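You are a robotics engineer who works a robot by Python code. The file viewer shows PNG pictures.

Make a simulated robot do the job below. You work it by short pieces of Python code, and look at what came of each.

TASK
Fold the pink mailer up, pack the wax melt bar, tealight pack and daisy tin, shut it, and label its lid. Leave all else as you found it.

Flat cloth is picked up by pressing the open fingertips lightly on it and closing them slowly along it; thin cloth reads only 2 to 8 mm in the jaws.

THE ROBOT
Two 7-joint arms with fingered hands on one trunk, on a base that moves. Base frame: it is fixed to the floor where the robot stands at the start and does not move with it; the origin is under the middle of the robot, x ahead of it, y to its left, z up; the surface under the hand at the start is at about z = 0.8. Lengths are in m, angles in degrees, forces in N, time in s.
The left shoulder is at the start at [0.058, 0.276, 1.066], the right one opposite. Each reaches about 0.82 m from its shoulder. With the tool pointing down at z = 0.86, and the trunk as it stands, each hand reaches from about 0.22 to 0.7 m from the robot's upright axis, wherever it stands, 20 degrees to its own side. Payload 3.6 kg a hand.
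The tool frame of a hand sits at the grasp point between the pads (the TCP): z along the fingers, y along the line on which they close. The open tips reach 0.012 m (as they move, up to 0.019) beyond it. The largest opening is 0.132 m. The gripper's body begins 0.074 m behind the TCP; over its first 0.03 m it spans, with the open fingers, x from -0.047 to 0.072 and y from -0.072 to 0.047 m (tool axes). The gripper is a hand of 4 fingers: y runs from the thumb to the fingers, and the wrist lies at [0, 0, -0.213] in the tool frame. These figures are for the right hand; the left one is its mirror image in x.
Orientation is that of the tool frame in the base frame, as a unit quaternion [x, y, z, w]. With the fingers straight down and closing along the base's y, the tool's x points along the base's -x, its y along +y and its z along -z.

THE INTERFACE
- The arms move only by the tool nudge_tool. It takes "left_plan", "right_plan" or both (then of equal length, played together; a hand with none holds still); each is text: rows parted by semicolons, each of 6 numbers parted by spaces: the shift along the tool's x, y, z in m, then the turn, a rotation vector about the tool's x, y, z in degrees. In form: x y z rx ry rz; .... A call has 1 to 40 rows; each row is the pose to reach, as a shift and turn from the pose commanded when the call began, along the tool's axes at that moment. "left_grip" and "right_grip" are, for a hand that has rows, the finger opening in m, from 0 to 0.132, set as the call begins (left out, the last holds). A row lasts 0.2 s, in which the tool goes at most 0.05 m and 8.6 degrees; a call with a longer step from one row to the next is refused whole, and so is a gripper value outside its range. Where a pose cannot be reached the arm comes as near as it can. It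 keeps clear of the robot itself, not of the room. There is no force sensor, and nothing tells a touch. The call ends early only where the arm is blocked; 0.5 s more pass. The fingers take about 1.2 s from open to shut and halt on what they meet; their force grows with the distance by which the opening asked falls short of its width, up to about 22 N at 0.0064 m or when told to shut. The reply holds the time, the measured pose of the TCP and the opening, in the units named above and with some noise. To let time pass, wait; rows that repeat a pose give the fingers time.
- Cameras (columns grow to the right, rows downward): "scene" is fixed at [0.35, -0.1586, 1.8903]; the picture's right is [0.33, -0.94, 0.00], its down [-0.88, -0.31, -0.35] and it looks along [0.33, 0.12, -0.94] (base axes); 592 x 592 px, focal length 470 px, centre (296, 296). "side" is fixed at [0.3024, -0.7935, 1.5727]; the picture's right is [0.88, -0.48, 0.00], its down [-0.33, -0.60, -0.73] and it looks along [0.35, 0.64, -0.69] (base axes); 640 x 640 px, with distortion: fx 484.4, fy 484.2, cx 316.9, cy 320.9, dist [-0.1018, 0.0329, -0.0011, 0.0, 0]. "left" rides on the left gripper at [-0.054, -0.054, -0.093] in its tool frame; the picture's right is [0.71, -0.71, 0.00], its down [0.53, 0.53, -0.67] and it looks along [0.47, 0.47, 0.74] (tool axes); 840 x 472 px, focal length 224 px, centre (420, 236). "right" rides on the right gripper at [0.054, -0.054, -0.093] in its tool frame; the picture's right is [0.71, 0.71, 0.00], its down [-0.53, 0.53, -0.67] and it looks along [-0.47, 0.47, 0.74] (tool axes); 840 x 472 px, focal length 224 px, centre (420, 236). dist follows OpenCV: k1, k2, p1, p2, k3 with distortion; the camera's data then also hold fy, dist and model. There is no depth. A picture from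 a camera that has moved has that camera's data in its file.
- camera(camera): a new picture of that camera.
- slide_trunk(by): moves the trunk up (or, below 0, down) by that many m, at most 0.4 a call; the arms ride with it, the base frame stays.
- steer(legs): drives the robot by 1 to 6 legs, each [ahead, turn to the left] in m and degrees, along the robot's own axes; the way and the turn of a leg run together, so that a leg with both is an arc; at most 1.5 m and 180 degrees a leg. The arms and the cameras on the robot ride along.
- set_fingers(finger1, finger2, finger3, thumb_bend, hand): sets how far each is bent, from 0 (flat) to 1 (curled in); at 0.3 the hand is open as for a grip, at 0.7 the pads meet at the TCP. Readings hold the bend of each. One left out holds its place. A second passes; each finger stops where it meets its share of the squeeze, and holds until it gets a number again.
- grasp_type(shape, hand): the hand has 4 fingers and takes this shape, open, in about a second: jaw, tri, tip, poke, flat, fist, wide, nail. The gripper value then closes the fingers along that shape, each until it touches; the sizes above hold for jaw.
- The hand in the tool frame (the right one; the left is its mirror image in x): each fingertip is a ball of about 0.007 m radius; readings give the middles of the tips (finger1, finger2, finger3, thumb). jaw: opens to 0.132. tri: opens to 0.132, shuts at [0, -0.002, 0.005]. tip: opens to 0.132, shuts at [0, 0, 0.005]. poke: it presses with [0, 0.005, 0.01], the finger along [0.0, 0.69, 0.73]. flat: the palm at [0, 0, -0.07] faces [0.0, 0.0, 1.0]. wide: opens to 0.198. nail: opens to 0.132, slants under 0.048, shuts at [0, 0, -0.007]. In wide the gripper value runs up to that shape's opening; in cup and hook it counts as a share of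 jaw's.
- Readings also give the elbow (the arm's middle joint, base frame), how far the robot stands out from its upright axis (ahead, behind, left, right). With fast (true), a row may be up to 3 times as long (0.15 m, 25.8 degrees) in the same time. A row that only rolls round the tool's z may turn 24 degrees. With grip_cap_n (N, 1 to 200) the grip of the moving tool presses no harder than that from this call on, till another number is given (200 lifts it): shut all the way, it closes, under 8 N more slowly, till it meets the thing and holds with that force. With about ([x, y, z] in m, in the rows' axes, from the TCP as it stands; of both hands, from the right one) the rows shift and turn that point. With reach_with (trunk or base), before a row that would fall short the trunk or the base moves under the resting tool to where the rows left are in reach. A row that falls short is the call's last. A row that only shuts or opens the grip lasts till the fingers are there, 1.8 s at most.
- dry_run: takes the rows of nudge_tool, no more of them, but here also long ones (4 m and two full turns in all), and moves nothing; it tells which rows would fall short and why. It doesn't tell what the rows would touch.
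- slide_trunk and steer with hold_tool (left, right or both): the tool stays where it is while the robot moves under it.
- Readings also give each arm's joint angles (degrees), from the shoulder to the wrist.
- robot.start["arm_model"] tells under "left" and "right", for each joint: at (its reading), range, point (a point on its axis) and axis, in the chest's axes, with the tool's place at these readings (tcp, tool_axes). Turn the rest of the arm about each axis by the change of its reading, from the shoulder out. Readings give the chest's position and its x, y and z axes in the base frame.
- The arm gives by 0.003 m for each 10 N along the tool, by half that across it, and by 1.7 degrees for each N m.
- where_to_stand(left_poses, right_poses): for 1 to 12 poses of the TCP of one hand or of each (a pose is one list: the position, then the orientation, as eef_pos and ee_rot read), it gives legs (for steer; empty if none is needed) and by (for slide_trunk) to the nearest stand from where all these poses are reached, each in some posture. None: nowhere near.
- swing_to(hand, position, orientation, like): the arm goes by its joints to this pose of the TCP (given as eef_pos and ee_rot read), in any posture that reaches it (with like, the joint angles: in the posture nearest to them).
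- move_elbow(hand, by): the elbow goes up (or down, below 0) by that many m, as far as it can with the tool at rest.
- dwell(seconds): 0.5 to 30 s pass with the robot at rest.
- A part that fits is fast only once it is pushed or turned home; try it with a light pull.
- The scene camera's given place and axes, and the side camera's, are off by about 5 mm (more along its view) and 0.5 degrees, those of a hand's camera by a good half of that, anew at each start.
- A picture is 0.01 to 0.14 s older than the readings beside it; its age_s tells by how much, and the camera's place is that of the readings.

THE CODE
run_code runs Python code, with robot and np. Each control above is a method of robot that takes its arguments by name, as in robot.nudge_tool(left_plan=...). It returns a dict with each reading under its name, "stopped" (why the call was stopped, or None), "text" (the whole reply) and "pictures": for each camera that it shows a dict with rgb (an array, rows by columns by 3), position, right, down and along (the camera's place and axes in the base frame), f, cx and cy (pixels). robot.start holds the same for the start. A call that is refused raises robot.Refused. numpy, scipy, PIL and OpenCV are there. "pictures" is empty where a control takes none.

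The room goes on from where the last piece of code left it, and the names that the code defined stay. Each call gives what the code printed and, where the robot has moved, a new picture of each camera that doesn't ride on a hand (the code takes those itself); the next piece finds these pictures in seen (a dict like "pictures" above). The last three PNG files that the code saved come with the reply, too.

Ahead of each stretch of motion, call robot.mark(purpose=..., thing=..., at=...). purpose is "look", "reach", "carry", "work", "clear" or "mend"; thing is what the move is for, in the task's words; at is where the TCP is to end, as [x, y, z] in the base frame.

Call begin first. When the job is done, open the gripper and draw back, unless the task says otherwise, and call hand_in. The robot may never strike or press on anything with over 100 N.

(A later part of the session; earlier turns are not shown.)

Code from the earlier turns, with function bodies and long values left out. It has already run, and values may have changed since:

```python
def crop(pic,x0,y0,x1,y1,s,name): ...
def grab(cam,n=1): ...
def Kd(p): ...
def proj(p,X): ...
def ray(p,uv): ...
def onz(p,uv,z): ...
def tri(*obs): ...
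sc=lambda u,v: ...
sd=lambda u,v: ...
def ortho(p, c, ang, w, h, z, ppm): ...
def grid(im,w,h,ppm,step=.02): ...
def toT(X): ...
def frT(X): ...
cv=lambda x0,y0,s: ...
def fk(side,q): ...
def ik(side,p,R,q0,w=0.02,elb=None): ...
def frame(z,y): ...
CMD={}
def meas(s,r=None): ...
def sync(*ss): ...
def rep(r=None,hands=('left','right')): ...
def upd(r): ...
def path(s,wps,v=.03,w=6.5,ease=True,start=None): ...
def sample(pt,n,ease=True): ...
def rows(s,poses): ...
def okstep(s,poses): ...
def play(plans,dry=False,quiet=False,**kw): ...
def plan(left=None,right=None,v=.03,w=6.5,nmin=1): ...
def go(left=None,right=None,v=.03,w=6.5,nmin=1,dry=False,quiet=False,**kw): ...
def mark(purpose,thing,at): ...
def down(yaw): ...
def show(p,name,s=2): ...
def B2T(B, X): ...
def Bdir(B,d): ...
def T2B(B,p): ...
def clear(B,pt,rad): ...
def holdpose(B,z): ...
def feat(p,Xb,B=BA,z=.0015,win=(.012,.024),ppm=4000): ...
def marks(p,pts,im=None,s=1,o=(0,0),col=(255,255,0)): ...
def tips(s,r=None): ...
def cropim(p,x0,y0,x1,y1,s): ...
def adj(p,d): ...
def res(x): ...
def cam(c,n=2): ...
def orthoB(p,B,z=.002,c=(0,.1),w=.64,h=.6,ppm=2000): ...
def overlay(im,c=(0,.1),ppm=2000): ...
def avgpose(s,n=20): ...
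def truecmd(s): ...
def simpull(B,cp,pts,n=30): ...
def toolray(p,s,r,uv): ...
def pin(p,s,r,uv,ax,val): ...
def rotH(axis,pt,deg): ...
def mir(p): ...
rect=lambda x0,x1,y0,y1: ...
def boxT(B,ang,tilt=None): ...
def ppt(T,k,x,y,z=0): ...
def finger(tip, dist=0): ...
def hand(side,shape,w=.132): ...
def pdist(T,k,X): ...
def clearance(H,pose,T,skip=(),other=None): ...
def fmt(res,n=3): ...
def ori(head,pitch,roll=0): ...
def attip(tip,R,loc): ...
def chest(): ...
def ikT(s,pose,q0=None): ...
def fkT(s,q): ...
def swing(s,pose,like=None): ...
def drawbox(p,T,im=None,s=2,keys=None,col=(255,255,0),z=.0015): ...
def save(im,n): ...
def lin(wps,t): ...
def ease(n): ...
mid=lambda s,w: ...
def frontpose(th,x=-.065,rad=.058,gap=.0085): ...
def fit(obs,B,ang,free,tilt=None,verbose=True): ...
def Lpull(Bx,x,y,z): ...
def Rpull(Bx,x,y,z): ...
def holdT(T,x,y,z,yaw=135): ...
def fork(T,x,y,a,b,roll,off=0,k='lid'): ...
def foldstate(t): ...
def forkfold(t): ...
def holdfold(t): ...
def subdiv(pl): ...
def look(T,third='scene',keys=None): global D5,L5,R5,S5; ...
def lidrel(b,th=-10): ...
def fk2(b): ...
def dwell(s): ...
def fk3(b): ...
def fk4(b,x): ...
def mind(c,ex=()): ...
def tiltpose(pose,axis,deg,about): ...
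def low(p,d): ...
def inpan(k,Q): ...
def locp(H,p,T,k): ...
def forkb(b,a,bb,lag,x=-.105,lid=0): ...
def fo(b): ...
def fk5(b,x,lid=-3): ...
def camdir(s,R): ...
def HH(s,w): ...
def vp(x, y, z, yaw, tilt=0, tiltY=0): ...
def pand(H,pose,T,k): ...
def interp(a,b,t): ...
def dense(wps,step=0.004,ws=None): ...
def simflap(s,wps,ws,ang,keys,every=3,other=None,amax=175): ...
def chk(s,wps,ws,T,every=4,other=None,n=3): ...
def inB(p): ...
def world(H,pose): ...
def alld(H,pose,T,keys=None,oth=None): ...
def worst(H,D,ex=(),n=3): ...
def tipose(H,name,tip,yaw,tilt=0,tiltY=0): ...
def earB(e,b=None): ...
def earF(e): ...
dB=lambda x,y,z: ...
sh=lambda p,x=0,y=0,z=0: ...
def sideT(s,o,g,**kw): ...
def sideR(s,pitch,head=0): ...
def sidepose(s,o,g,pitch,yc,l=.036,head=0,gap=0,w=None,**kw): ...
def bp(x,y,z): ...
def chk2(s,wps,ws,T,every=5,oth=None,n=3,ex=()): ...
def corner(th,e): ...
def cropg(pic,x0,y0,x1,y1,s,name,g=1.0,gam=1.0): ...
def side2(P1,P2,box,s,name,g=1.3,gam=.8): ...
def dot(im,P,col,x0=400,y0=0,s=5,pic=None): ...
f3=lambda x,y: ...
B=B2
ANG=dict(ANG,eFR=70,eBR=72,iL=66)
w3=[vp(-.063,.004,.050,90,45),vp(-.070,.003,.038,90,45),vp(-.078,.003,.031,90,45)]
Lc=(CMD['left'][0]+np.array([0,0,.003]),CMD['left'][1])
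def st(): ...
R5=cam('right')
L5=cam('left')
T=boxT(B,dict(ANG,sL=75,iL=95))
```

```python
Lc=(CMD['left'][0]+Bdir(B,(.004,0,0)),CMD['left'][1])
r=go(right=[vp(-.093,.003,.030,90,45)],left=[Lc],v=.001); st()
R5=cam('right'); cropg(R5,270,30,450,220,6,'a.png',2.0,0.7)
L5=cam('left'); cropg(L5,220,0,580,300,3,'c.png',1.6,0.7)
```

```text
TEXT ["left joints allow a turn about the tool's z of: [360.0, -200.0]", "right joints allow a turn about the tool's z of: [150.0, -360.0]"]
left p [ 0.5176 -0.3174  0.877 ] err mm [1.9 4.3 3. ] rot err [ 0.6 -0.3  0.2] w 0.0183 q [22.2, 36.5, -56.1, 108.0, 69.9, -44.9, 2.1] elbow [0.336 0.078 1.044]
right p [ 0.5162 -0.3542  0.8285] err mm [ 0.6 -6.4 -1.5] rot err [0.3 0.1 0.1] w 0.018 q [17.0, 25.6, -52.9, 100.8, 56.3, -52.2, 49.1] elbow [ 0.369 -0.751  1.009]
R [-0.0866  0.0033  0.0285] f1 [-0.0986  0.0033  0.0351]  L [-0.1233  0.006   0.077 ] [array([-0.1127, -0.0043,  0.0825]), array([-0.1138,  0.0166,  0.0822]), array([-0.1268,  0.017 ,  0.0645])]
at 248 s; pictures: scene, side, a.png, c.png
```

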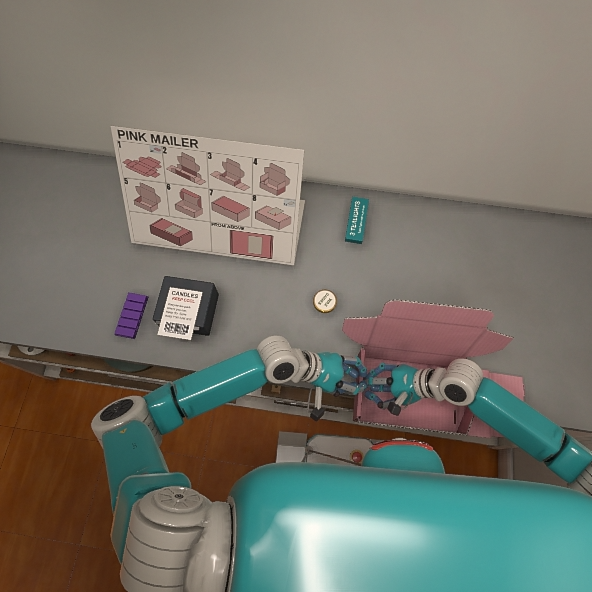

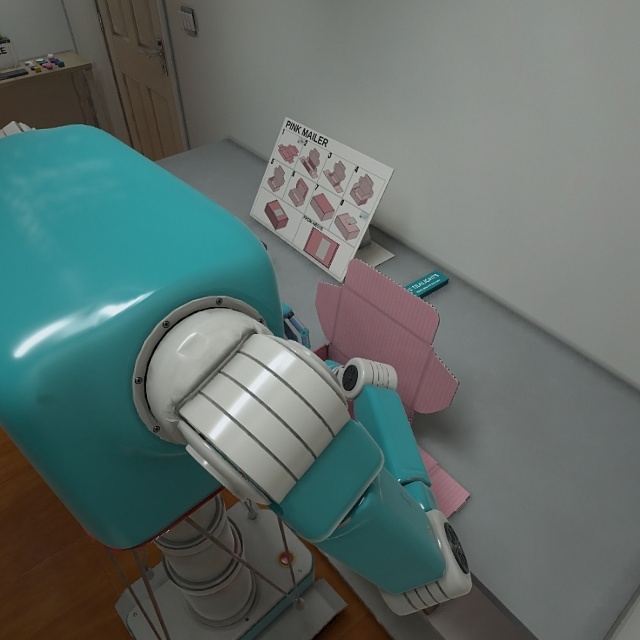

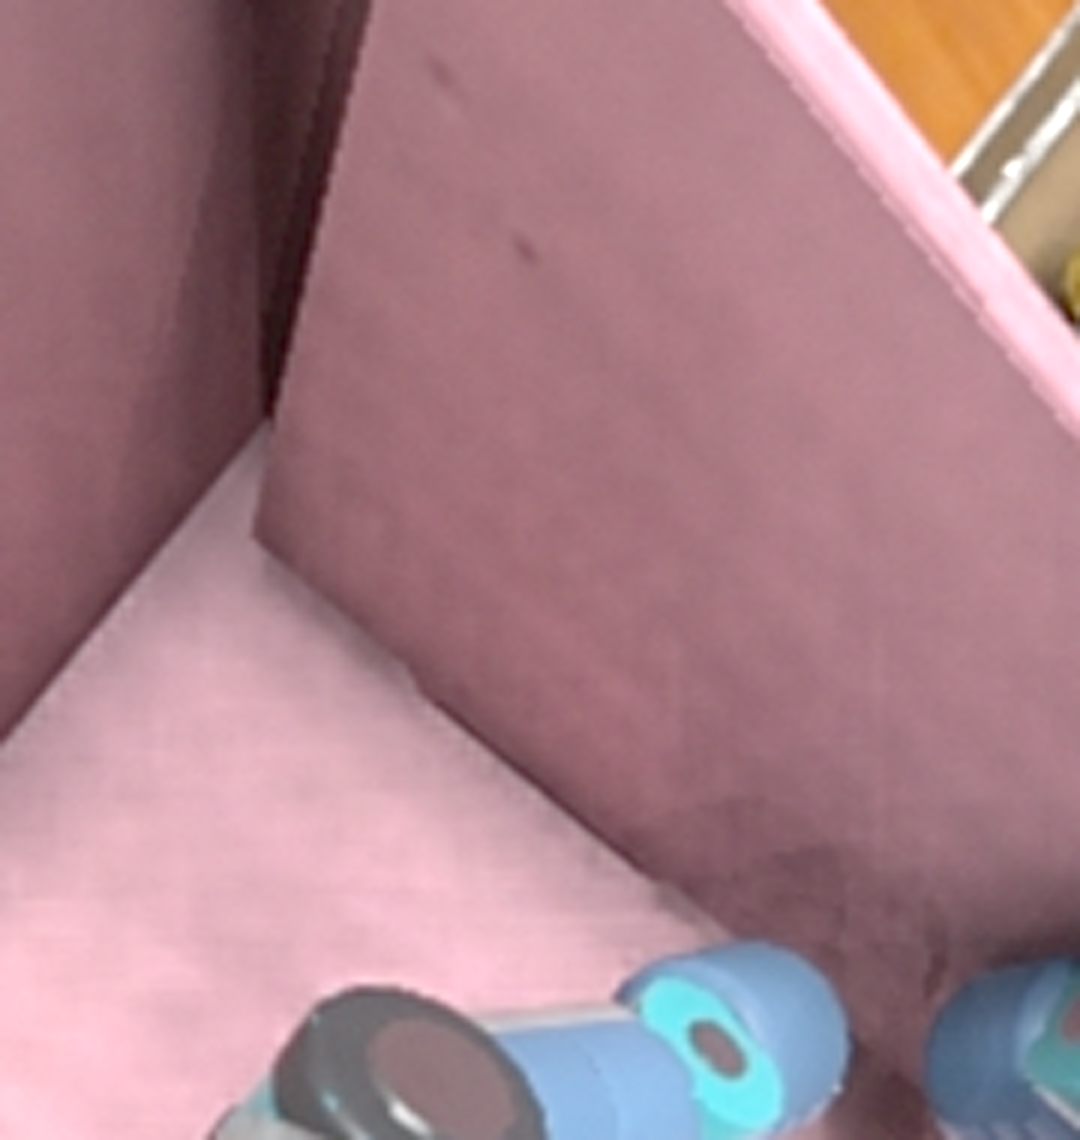

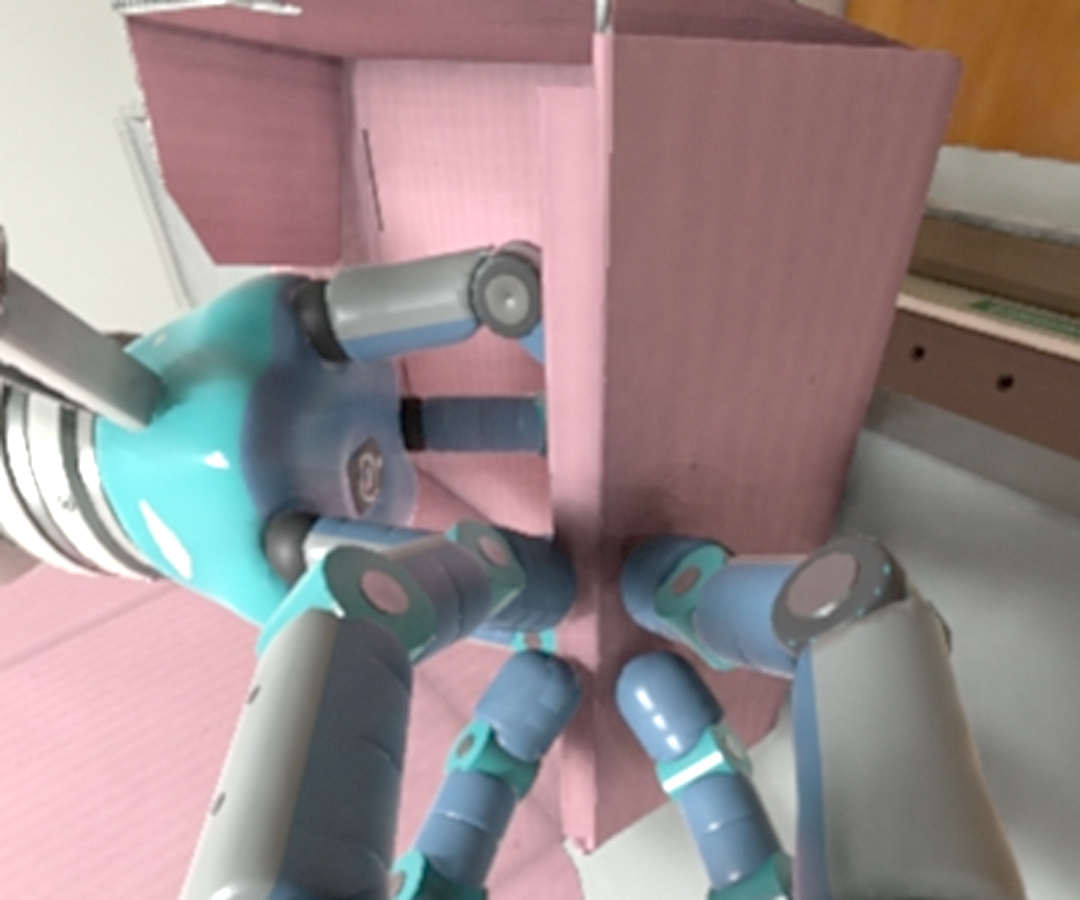

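```python
f6=cv(270,30,6)
for nm,uv,z in [('inner corner',(253,538),.004),('box corner',(268,420),.003),('tab start',(422,690),.003),('tab end',(655,885),.003),('front crease',(0,742),.003),('ridge in',(1080,425),.074),('ridge out',(1080,340),.074),('ridge in2',(722,0),.074),('ridge out2',(820,0),.074)]:
    print(nm,inB(toT(onz(R5,f6(*uv),.8+z))).round(4))
print(inB(toT(R5['position'])))
T=boxT(B,dict(ANG,sL=80,iL=90,oL=90))
im=drawbox(R5,T,s=6,keys=['base','iL','sL','eFL']); save(im[0:220*6,250*6:470*6],'a.png')
```

```text
inner corner [-0.1021 -0.07    0.004 ]
box corner [-0.1114 -0.0744  0.003 ]
tab start [-0.1015 -0.0532  0.003 ]
tab end [-0.101  -0.0265  0.003 ]
front crease [-0.076  -0.0748  0.003 ]
ridge in [-0.1116 -0.0362  0.074 ]
ridge out [-0.1149 -0.0387  0.074 ]
ridge in2 [-0.1109 -0.06    0.074 ]
ridge out2 [-0.1151 -0.057   0.074 ]
[-0.0573 -0.0537  0.1337]
at 248 s; pictures: a.png
```

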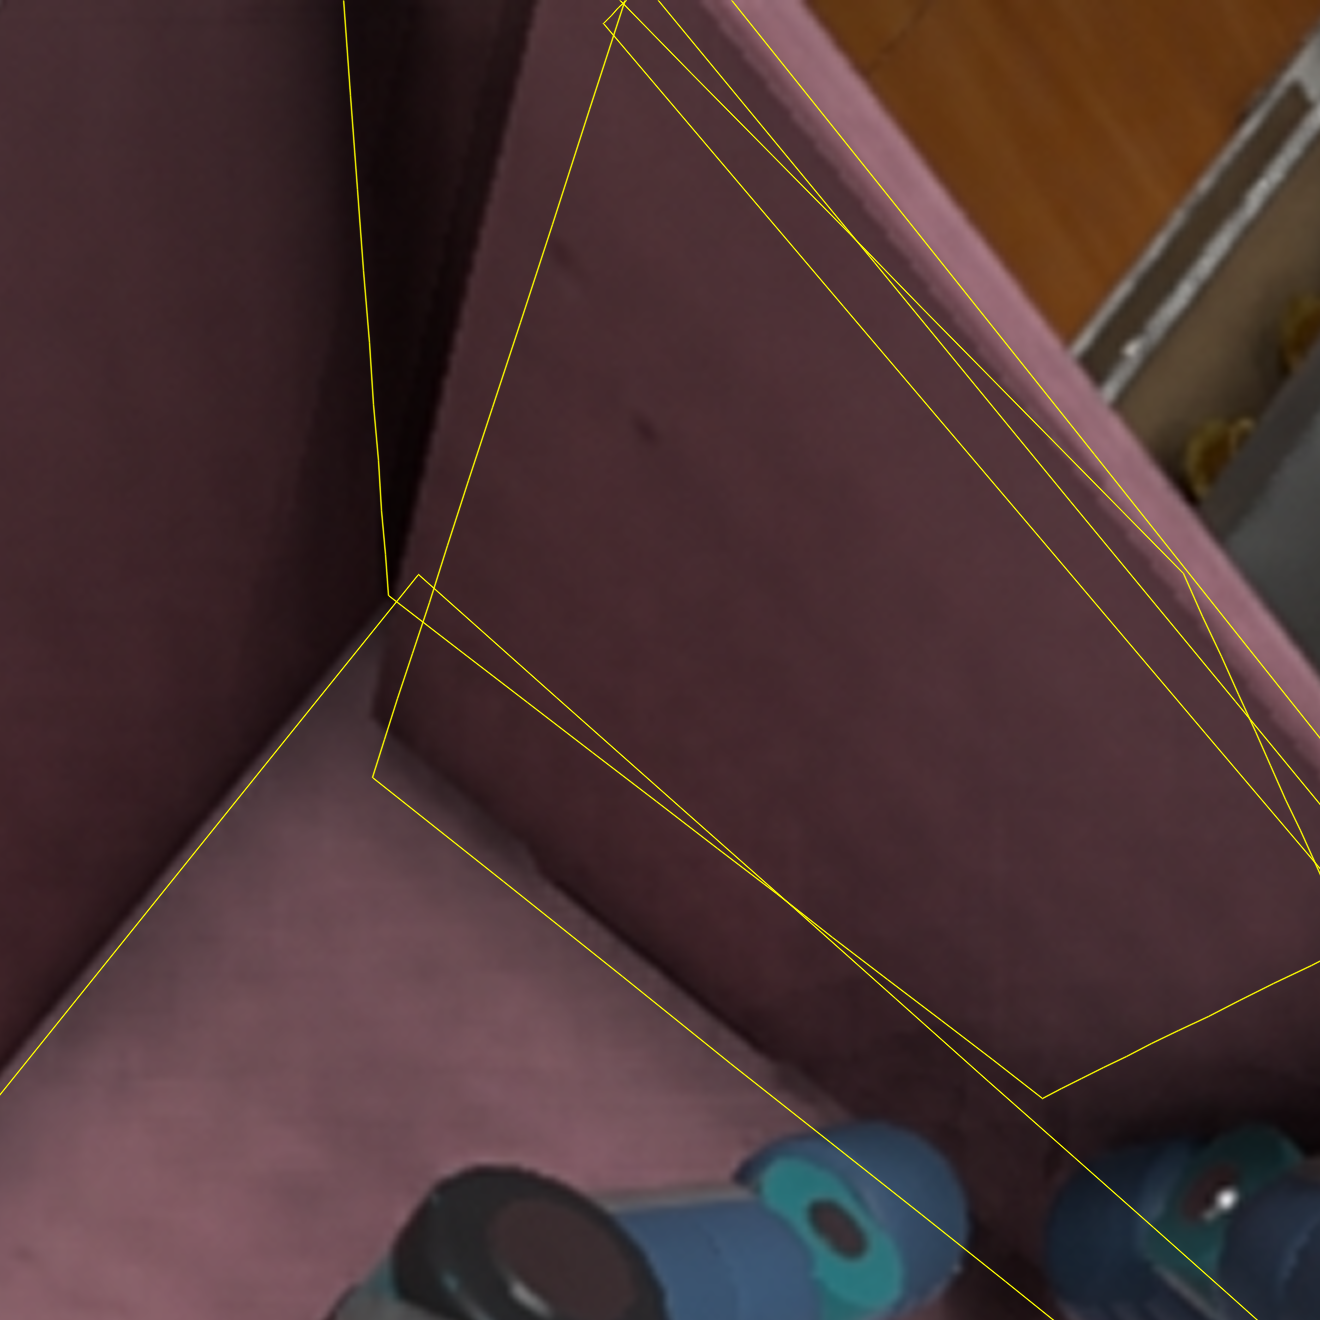

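```python
Lc=(CMD['left'][0]+Bdir(B,(.002,0,0)),CMD['left'][1])
r=go(right=[vp(-.098,.003,.031,90,45)],left=[Lc],v=.001); st()
R5=cam('right'); cropg(R5,270,30,450,220,6,'a.png',2.0,0.7)
L5=cam('left'); cropg(L5,220,0,580,300,3,'c.png',1.6,0.7)
```

```text
TEXT ["left joints allow a turn about the tool's z of: [360.0, -200.0]", "right joints allow a turn about the tool's z of: [150.0, -360.0]"]
left p [ 0.5176 -0.3167  0.8771] err mm [1.9 7.  3.1] rot err [ 0.9 -0.3  0. ] w 0.0173 q [22.3, 36.6, -56.1, 108.0, 69.7, -45.2, 2.4] elbow [0.334 0.079 1.044]
right p [ 0.5154 -0.3534  0.8281] err mm [ -0.  -10.6  -2.9] rot err [ 0.3  0.1 -0.2] w 0.0177 q [17.0, 25.3, -52.9, 100.6, 56.1, -52.2, 49.2] elbow [ 0.368 -0.747  1.008]
R [-0.0874  0.0026  0.0281] f1 [-0.1009  0.0026  0.0338]  L [-0.124   0.0061  0.0771] [array([-0.1128, -0.0054,  0.0828]), array([-0.1145,  0.0166,  0.0822]), array([-0.1275,  0.0171,  0.0646])]
at 250 s; pictures: scene, side, a.png, c.png
```

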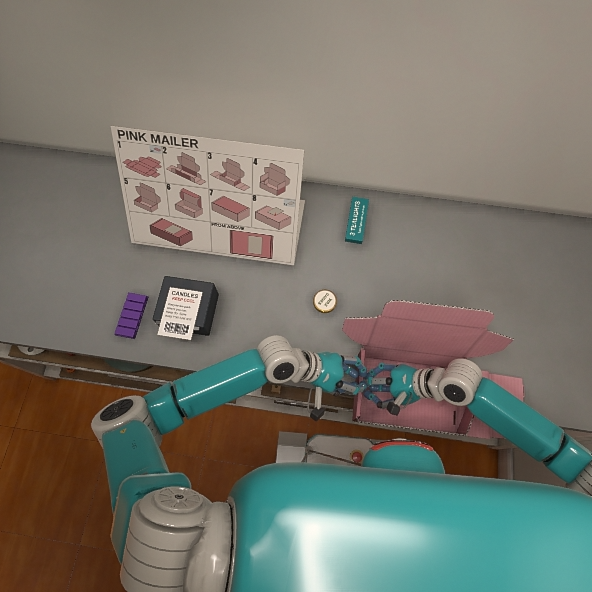

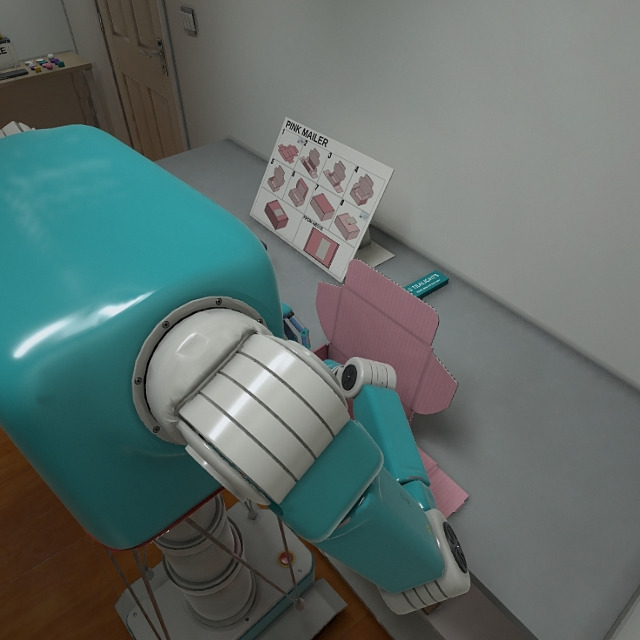

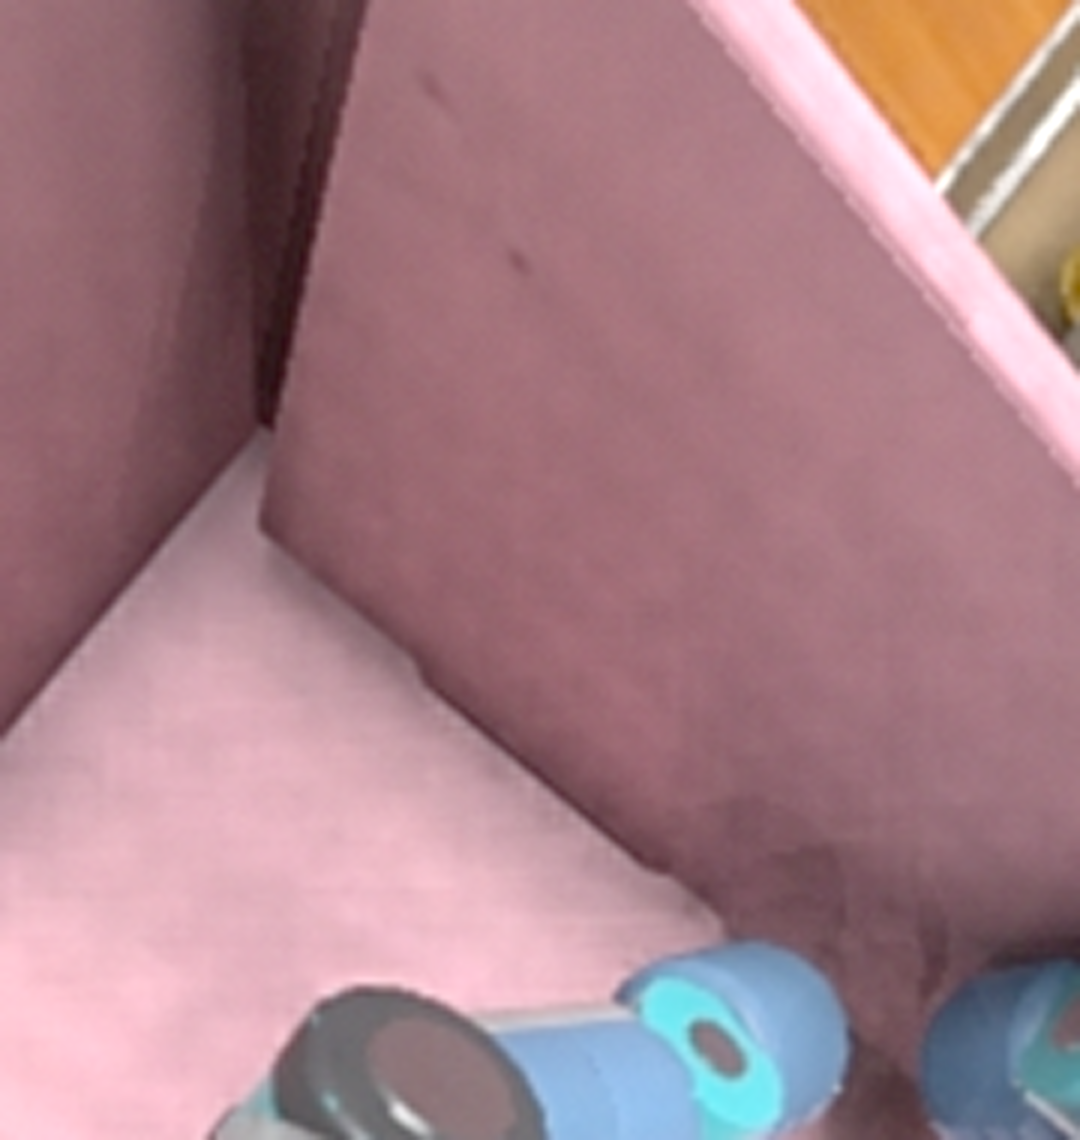

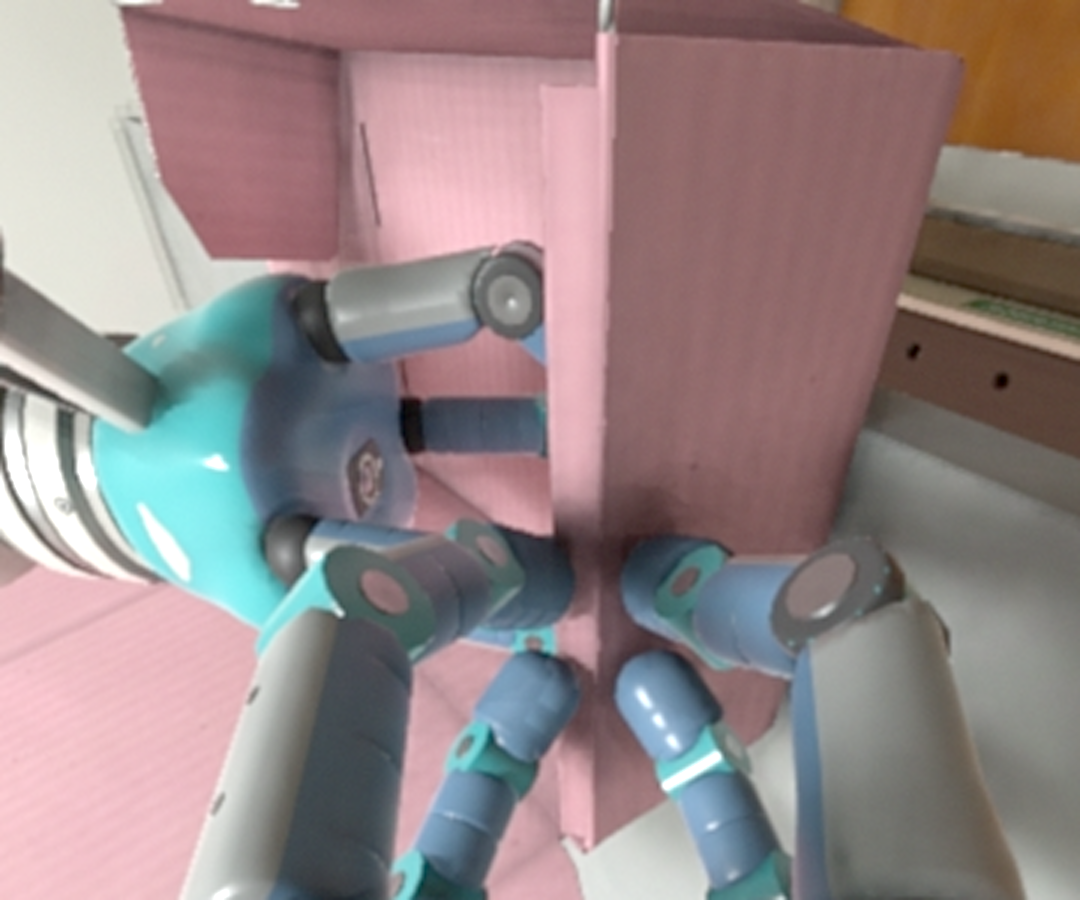

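```python
T=boxT(B,dict(ANG,sL=85,iL=87)); look(T,keys=['base','f','oL','lid','iR','b'])
def avgcam(n,k=4):
    P=[cam(n) for i in range(k)]; a=dict(P[0]); a['rgb']=np.mean([x['rgb'].astype(np.float32) for x in P],0).astype(np.uint8); return a
R5=avgcam('right'); cropg(R5,290,0,410,170,7,'a.png',3.0,0.7)
```

```text
at 250 s; pictures: b.png, c.png, a.png
```

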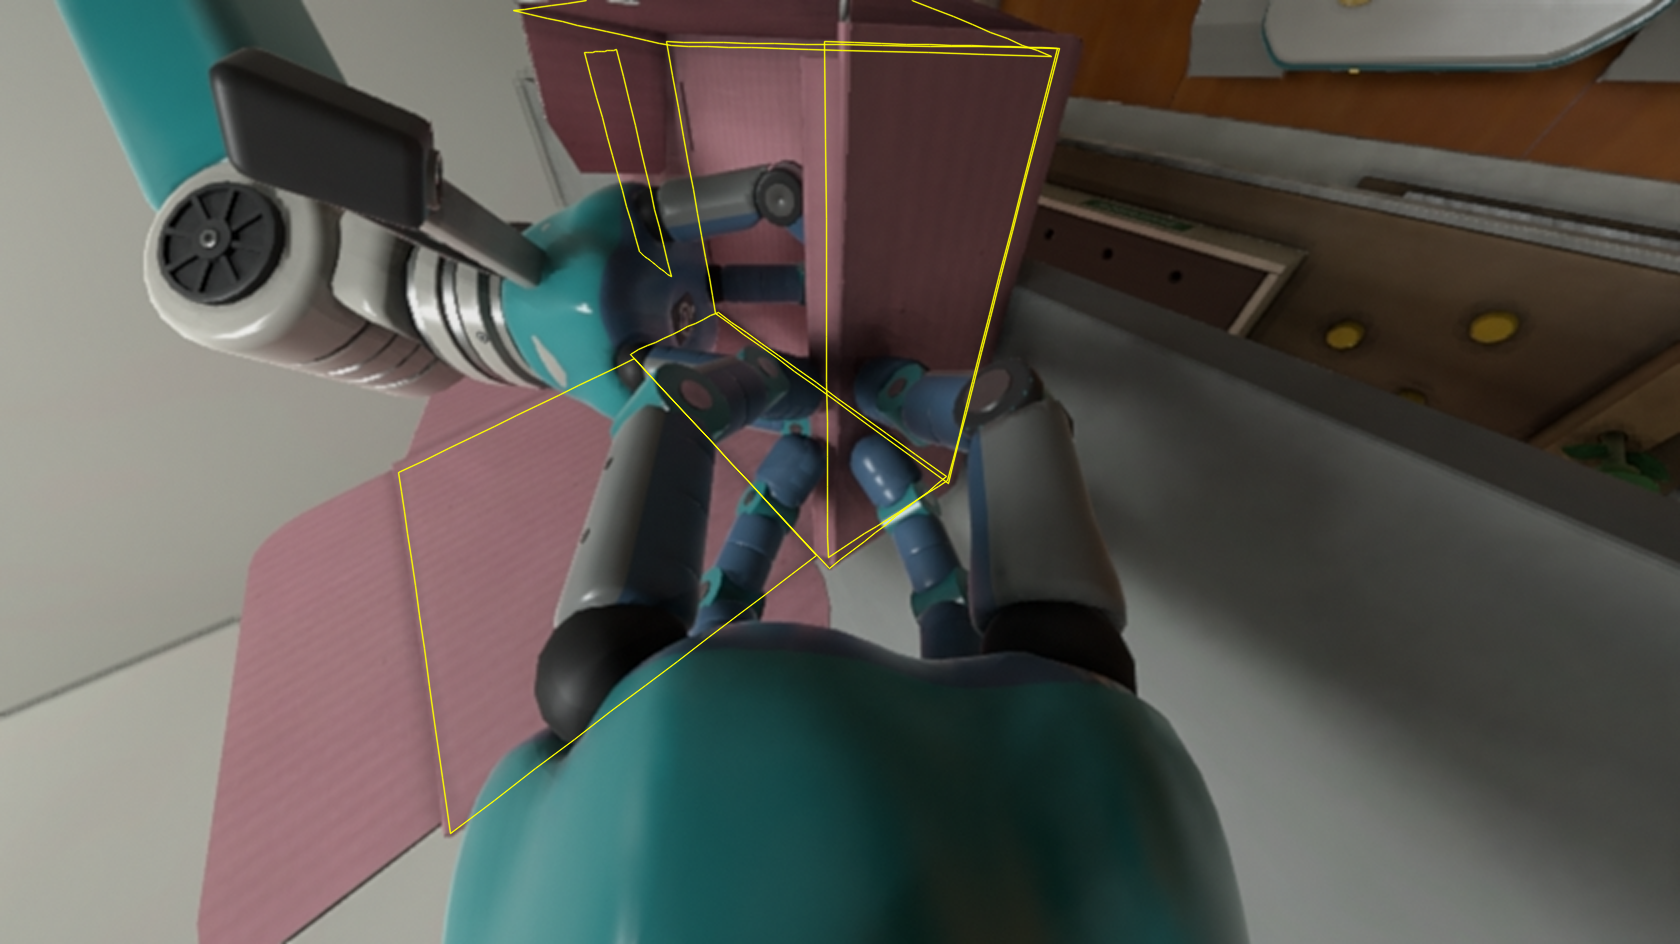

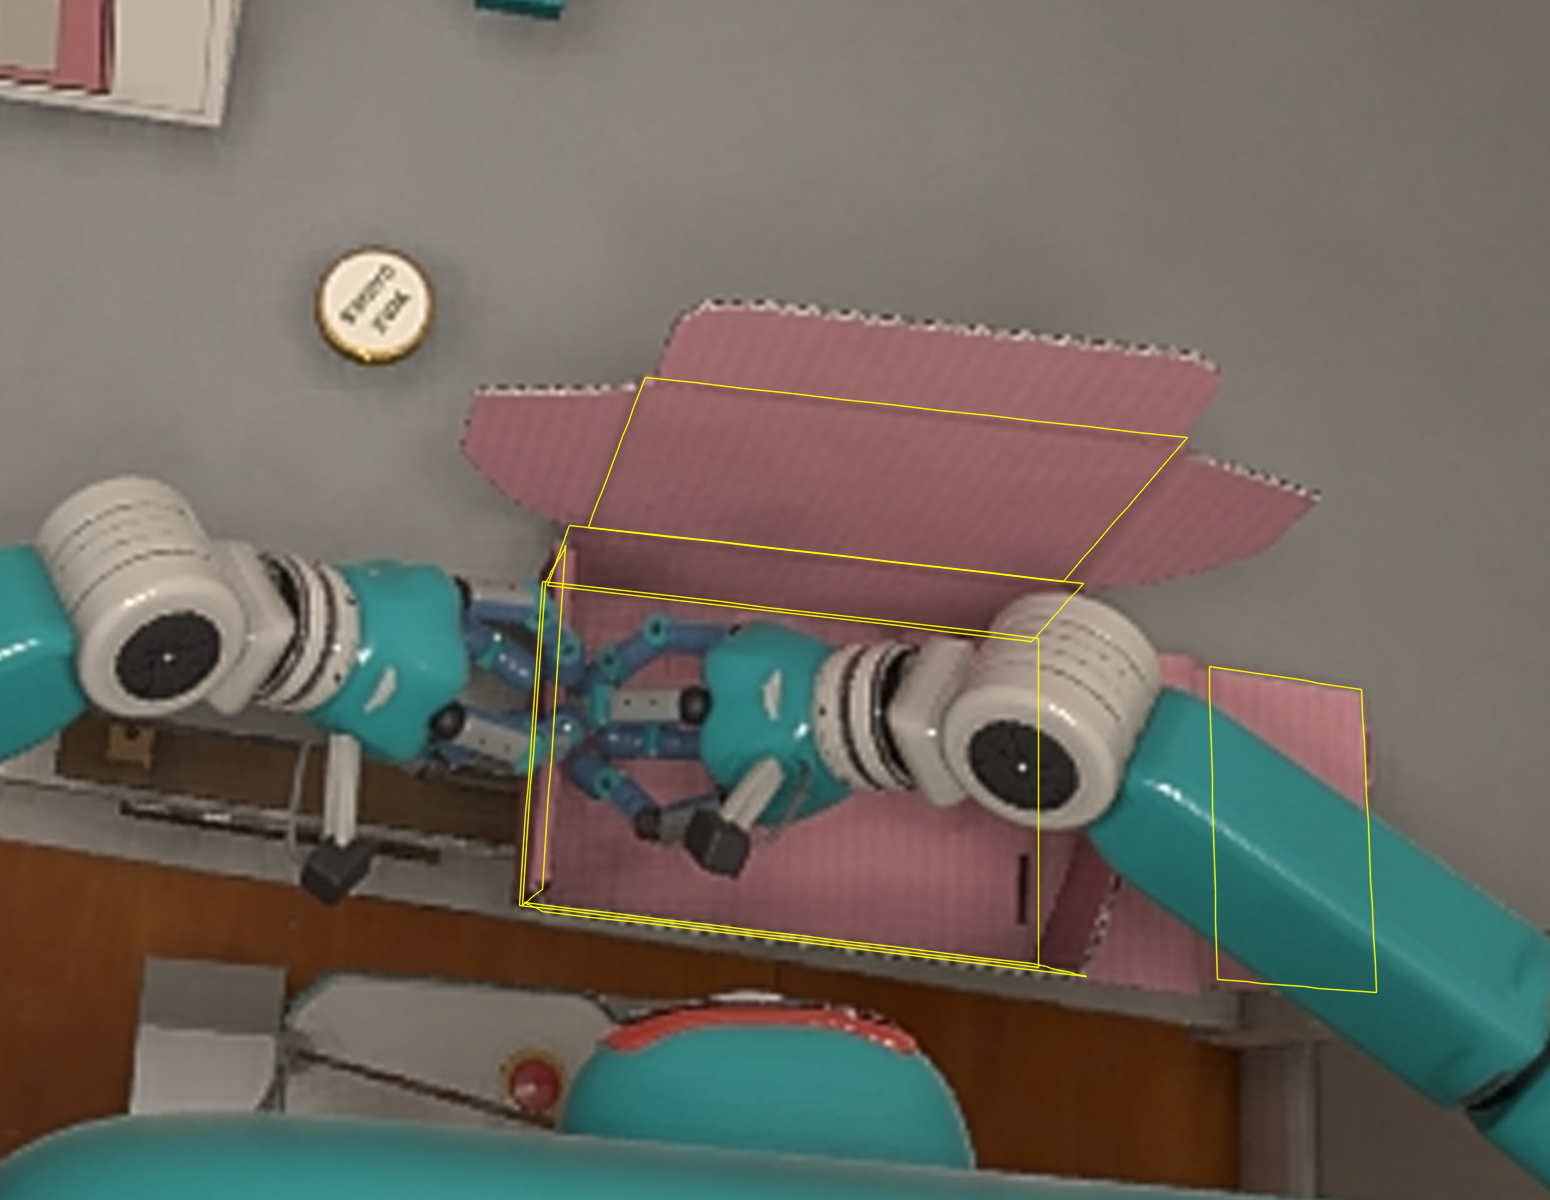

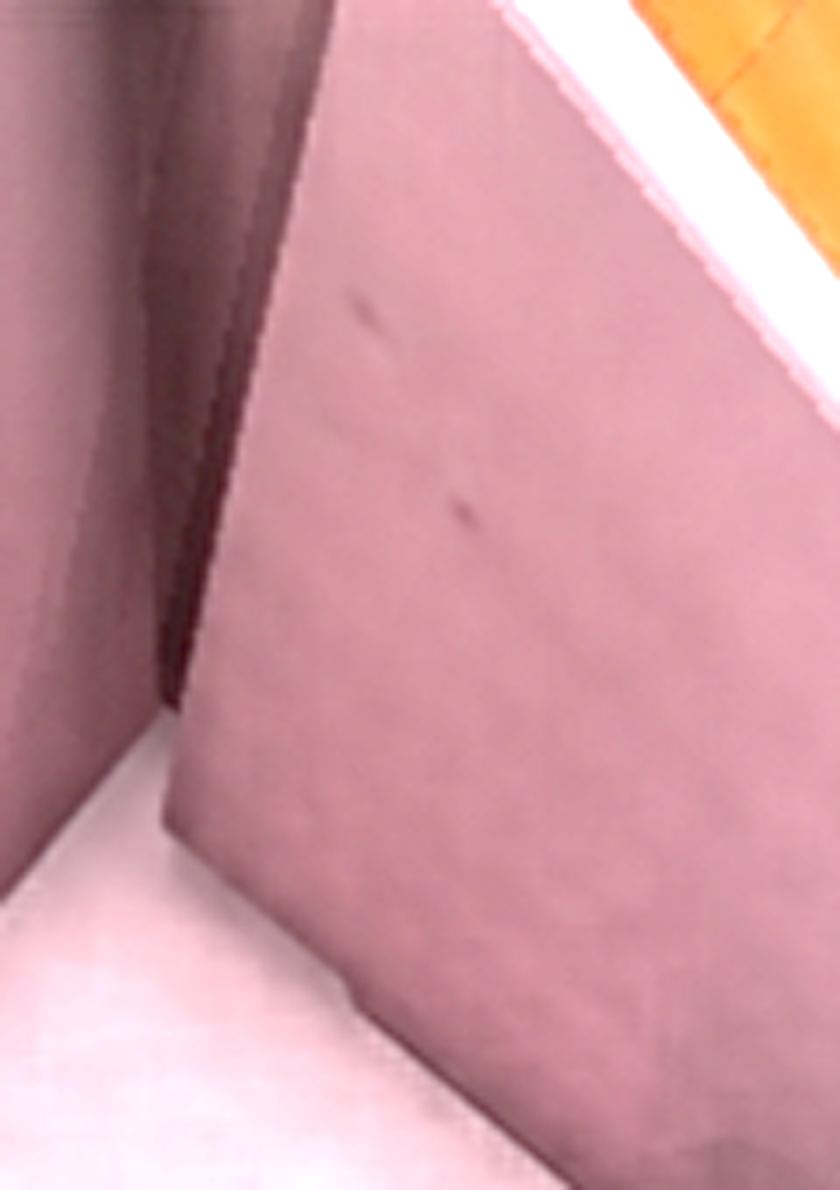

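```python
L0=CMD['left']
La=(L0[0]+Bdir(B,(-.006,0,0))+np.array([0,0,.002]),L0[1]); Lb=(L0[0]+Bdir(B,(-.0055,0,0))+np.array([0,0,.008]),L0[1])
Ra=vp(-.0875,.003,.029,90,45)
r=play({'left':[interp(L0,La,.5),La,interp(La,Lb,.5),Lb],'right':[interp(CMD['right'],Ra,.5),Ra,Ra,Ra]}); st()
R5=avgcam('right',2); cropg(R5,290,60,410,200,8,'a.png',2.5,0.7)
r=go(right=[vp(-.0915,.003,.030,90,45)],v=.0015); st()
R5=avgcam('right',2); cropg(R5,290,60,410,200,8,'b.png',2.5,0.7)
L5=cam('left'); cropg(L5,220,0,580,300,3,'c.png',1.6,0.7)
```

```text
TEXT ["left joints allow a turn about the tool's z of: [360.0, -200.0]", "right joints allow a turn about the tool's z of: [150.0, -360.0]"]
left p [ 0.5162 -0.3149  0.8798] err mm [ 0.6  3.3 -2.2] rot err [ 0.8 -0.   0.2] w 0.0177 q [22.1, 37.3, -55.8, 109.0, 70.0, -45.4, 2.8] elbow [0.335 0.084 1.045]
right p [ 0.515  -0.3574  0.827 ] err mm [-0.8 -4.1 -2. ] rot err [0.1 0.3 0.1] w 0.0184 q [16.8, 25.9, -52.8, 100.9, 56.4, -52.2, 48.9] elbow [ 0.365 -0.75   1.006]
R [-0.0834  0.002   0.027 ] f1 [-0.1035  0.0022  0.0381]  L [-0.1258  0.0047  0.0798] [array([-0.1139, -0.0051,  0.0839]), array([-0.1164,  0.0152,  0.0849]), array([-0.128 ,  0.0154,  0.0673])]
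TEXT ["right joints allow a turn about the tool's z of: [150.0, -360.0]"]
right p [ 0.5161 -0.3524  0.8279] err mm [ 0.4 -3.  -2.1] rot err [0.2 0.1 0. ] w 0.0174 q [17.0, 25.4, -53.0, 100.8, 56.0, -52.3, 49.3] elbow [ 0.369 -0.749  1.005]
R [-0.0884  0.0033  0.0279] f1 [-0.105   0.0028  0.0358]  L [-0.1259  0.0049  0.0793] [array([-0.1142, -0.0059,  0.0841]), array([-0.1173,  0.0148,  0.084 ]), array([-0.1295,  0.0165,  0.0671])]
at 252 s; pictures: scene, side, a.png, b.png, c.png
```

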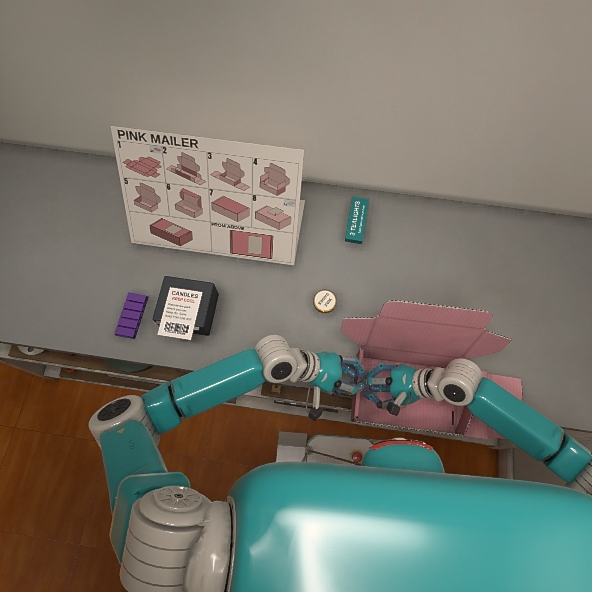

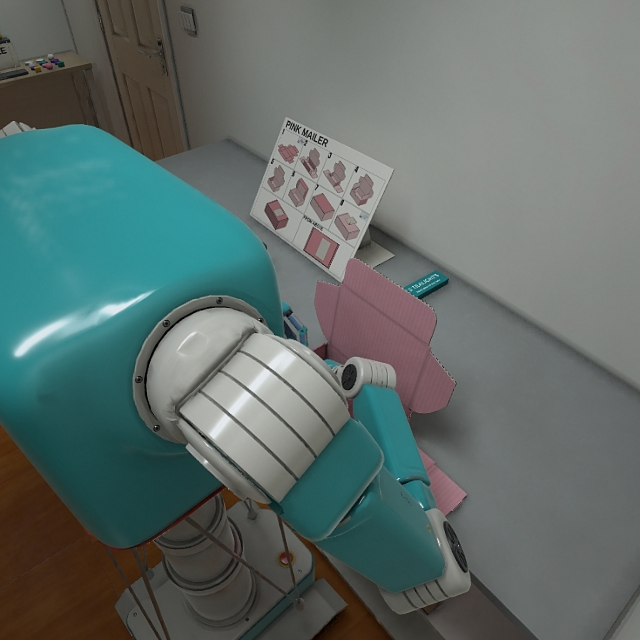

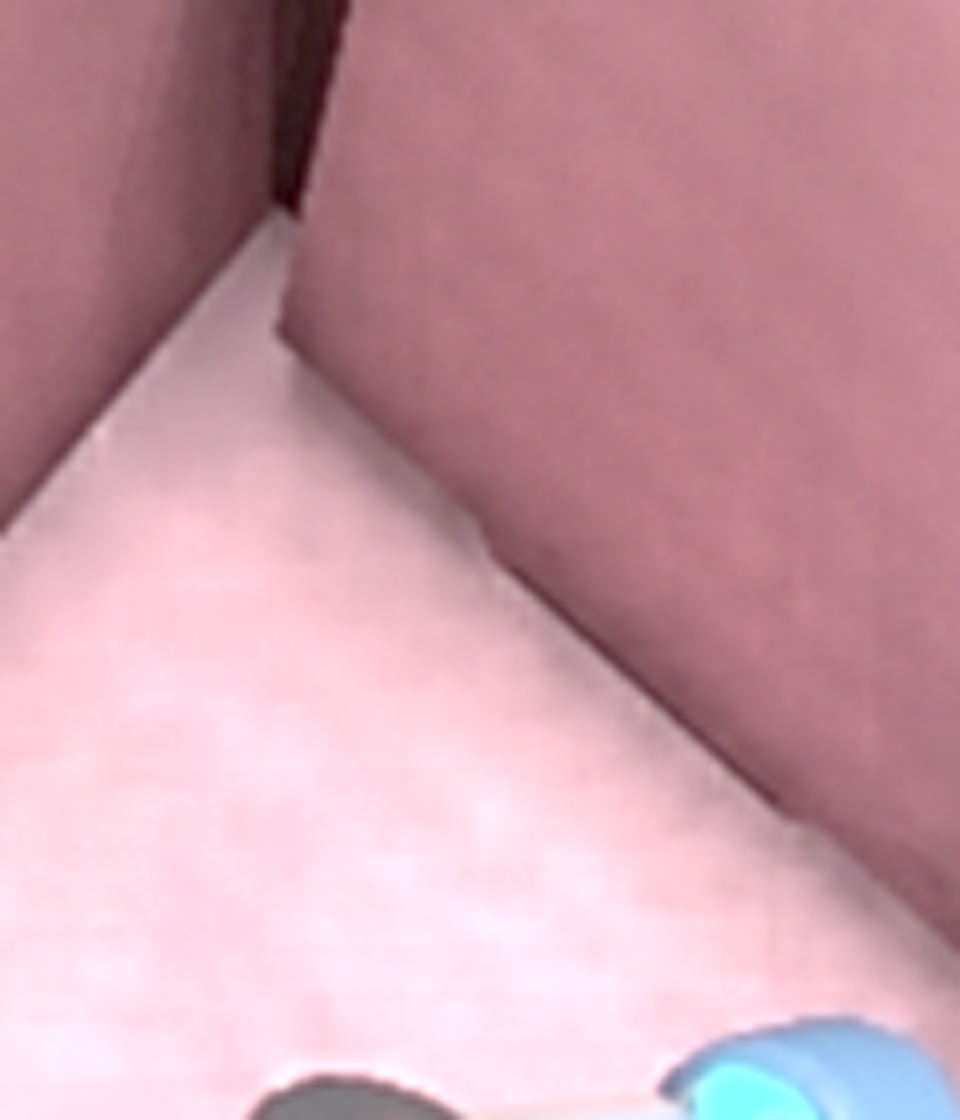

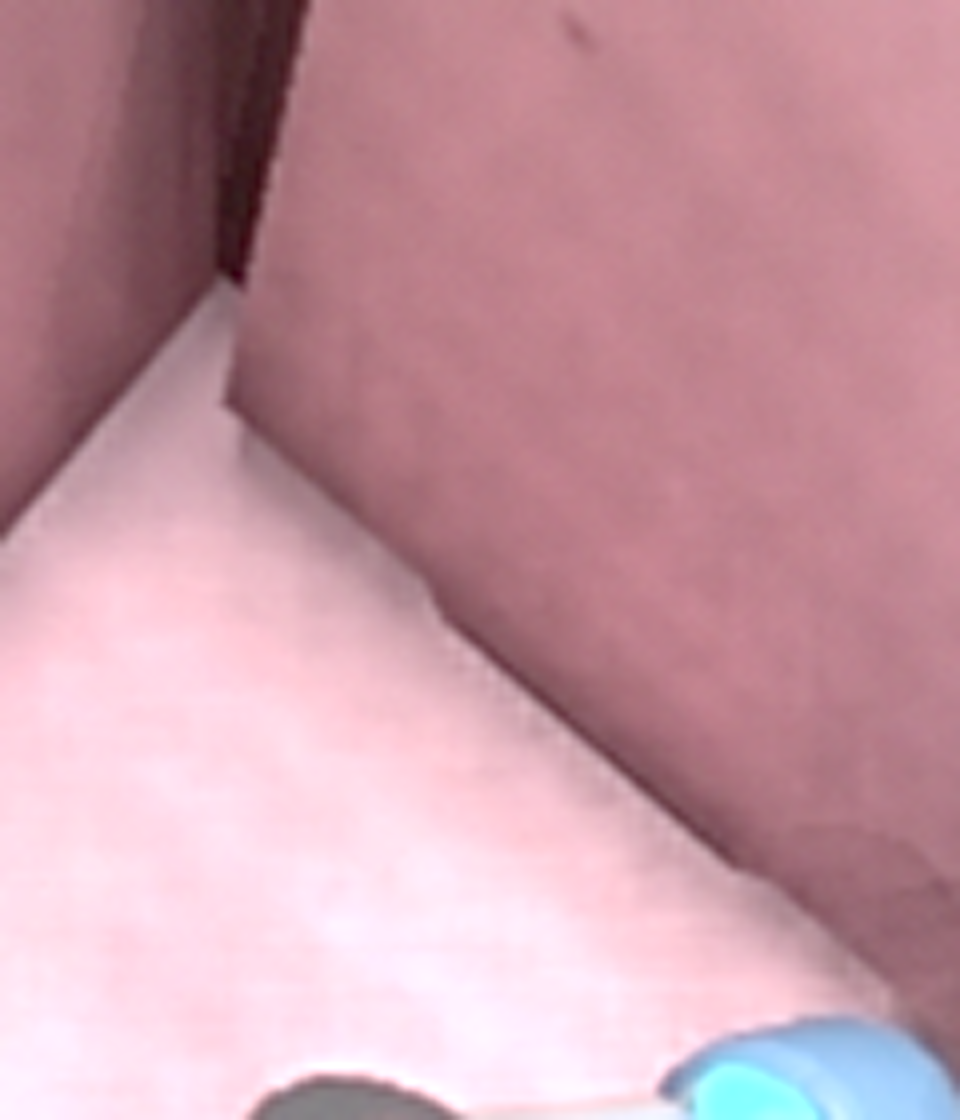

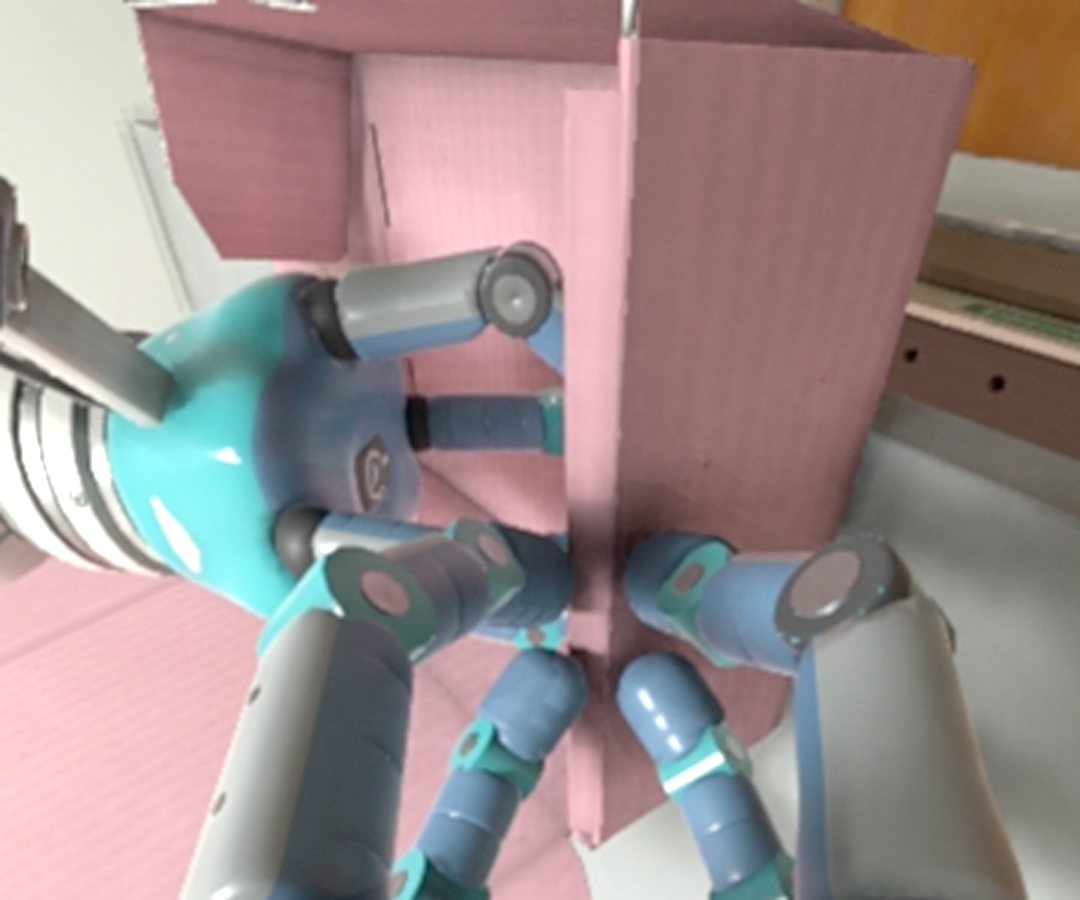

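```python
def gapmm():
    pass
Lc=(CMD['left'][0]+Bdir(B,(.003,0,0))+np.array([0,0,.001]),CMD['left'][1])
r=go(right=[vp(-.0965,.003,.032,90,45)],left=[Lc],v=.0015); st()
R5=avgcam('right',2); cropg(R5,290,60,410,200,8,'b.png',2.5,0.7)
L5=cam('left'); cropg(L5,220,0,580,300,3,'c.png',1.6,0.7)
cropg(R5,300,0,700,330,3,'a.png',1.6,0.7)
```

```text
TEXT ["left joints allow a turn about the tool's z of: [360.0, -200.0]", "right joints allow a turn about the tool's z of: [150.0, -360.0]"]
left p [ 0.5165 -0.3152  0.8798] err mm [ 0.8  6.  -3.2] rot err [ 1.1 -0.2 -0. ] w 0.0177 q [22.3, 37.2, -55.8, 109.0, 69.6, -45.7, 3.1] elbow [0.332 0.082 1.048]
right p [ 0.5156 -0.3487  0.8305] err mm [ 0.1 -4.4 -1.5] rot err [ 0.4  0.1 -0. ] w 0.0175 q [17.2, 25.0, -52.9, 100.8, 55.8, -52.4, 49.5] elbow [ 0.37  -0.744  1.007]
R [-0.0921  0.0029  0.0305] f1 [-0.1053  0.0029  0.0357]  L [-0.1256  0.005   0.0798] [array([-0.1138, -0.0058,  0.0846]), array([-0.115 ,  0.0164,  0.0857]), array([-0.1292,  0.0166,  0.0677])]
at 254 s; pictures: scene, side, b.png, c.png, a.png
```

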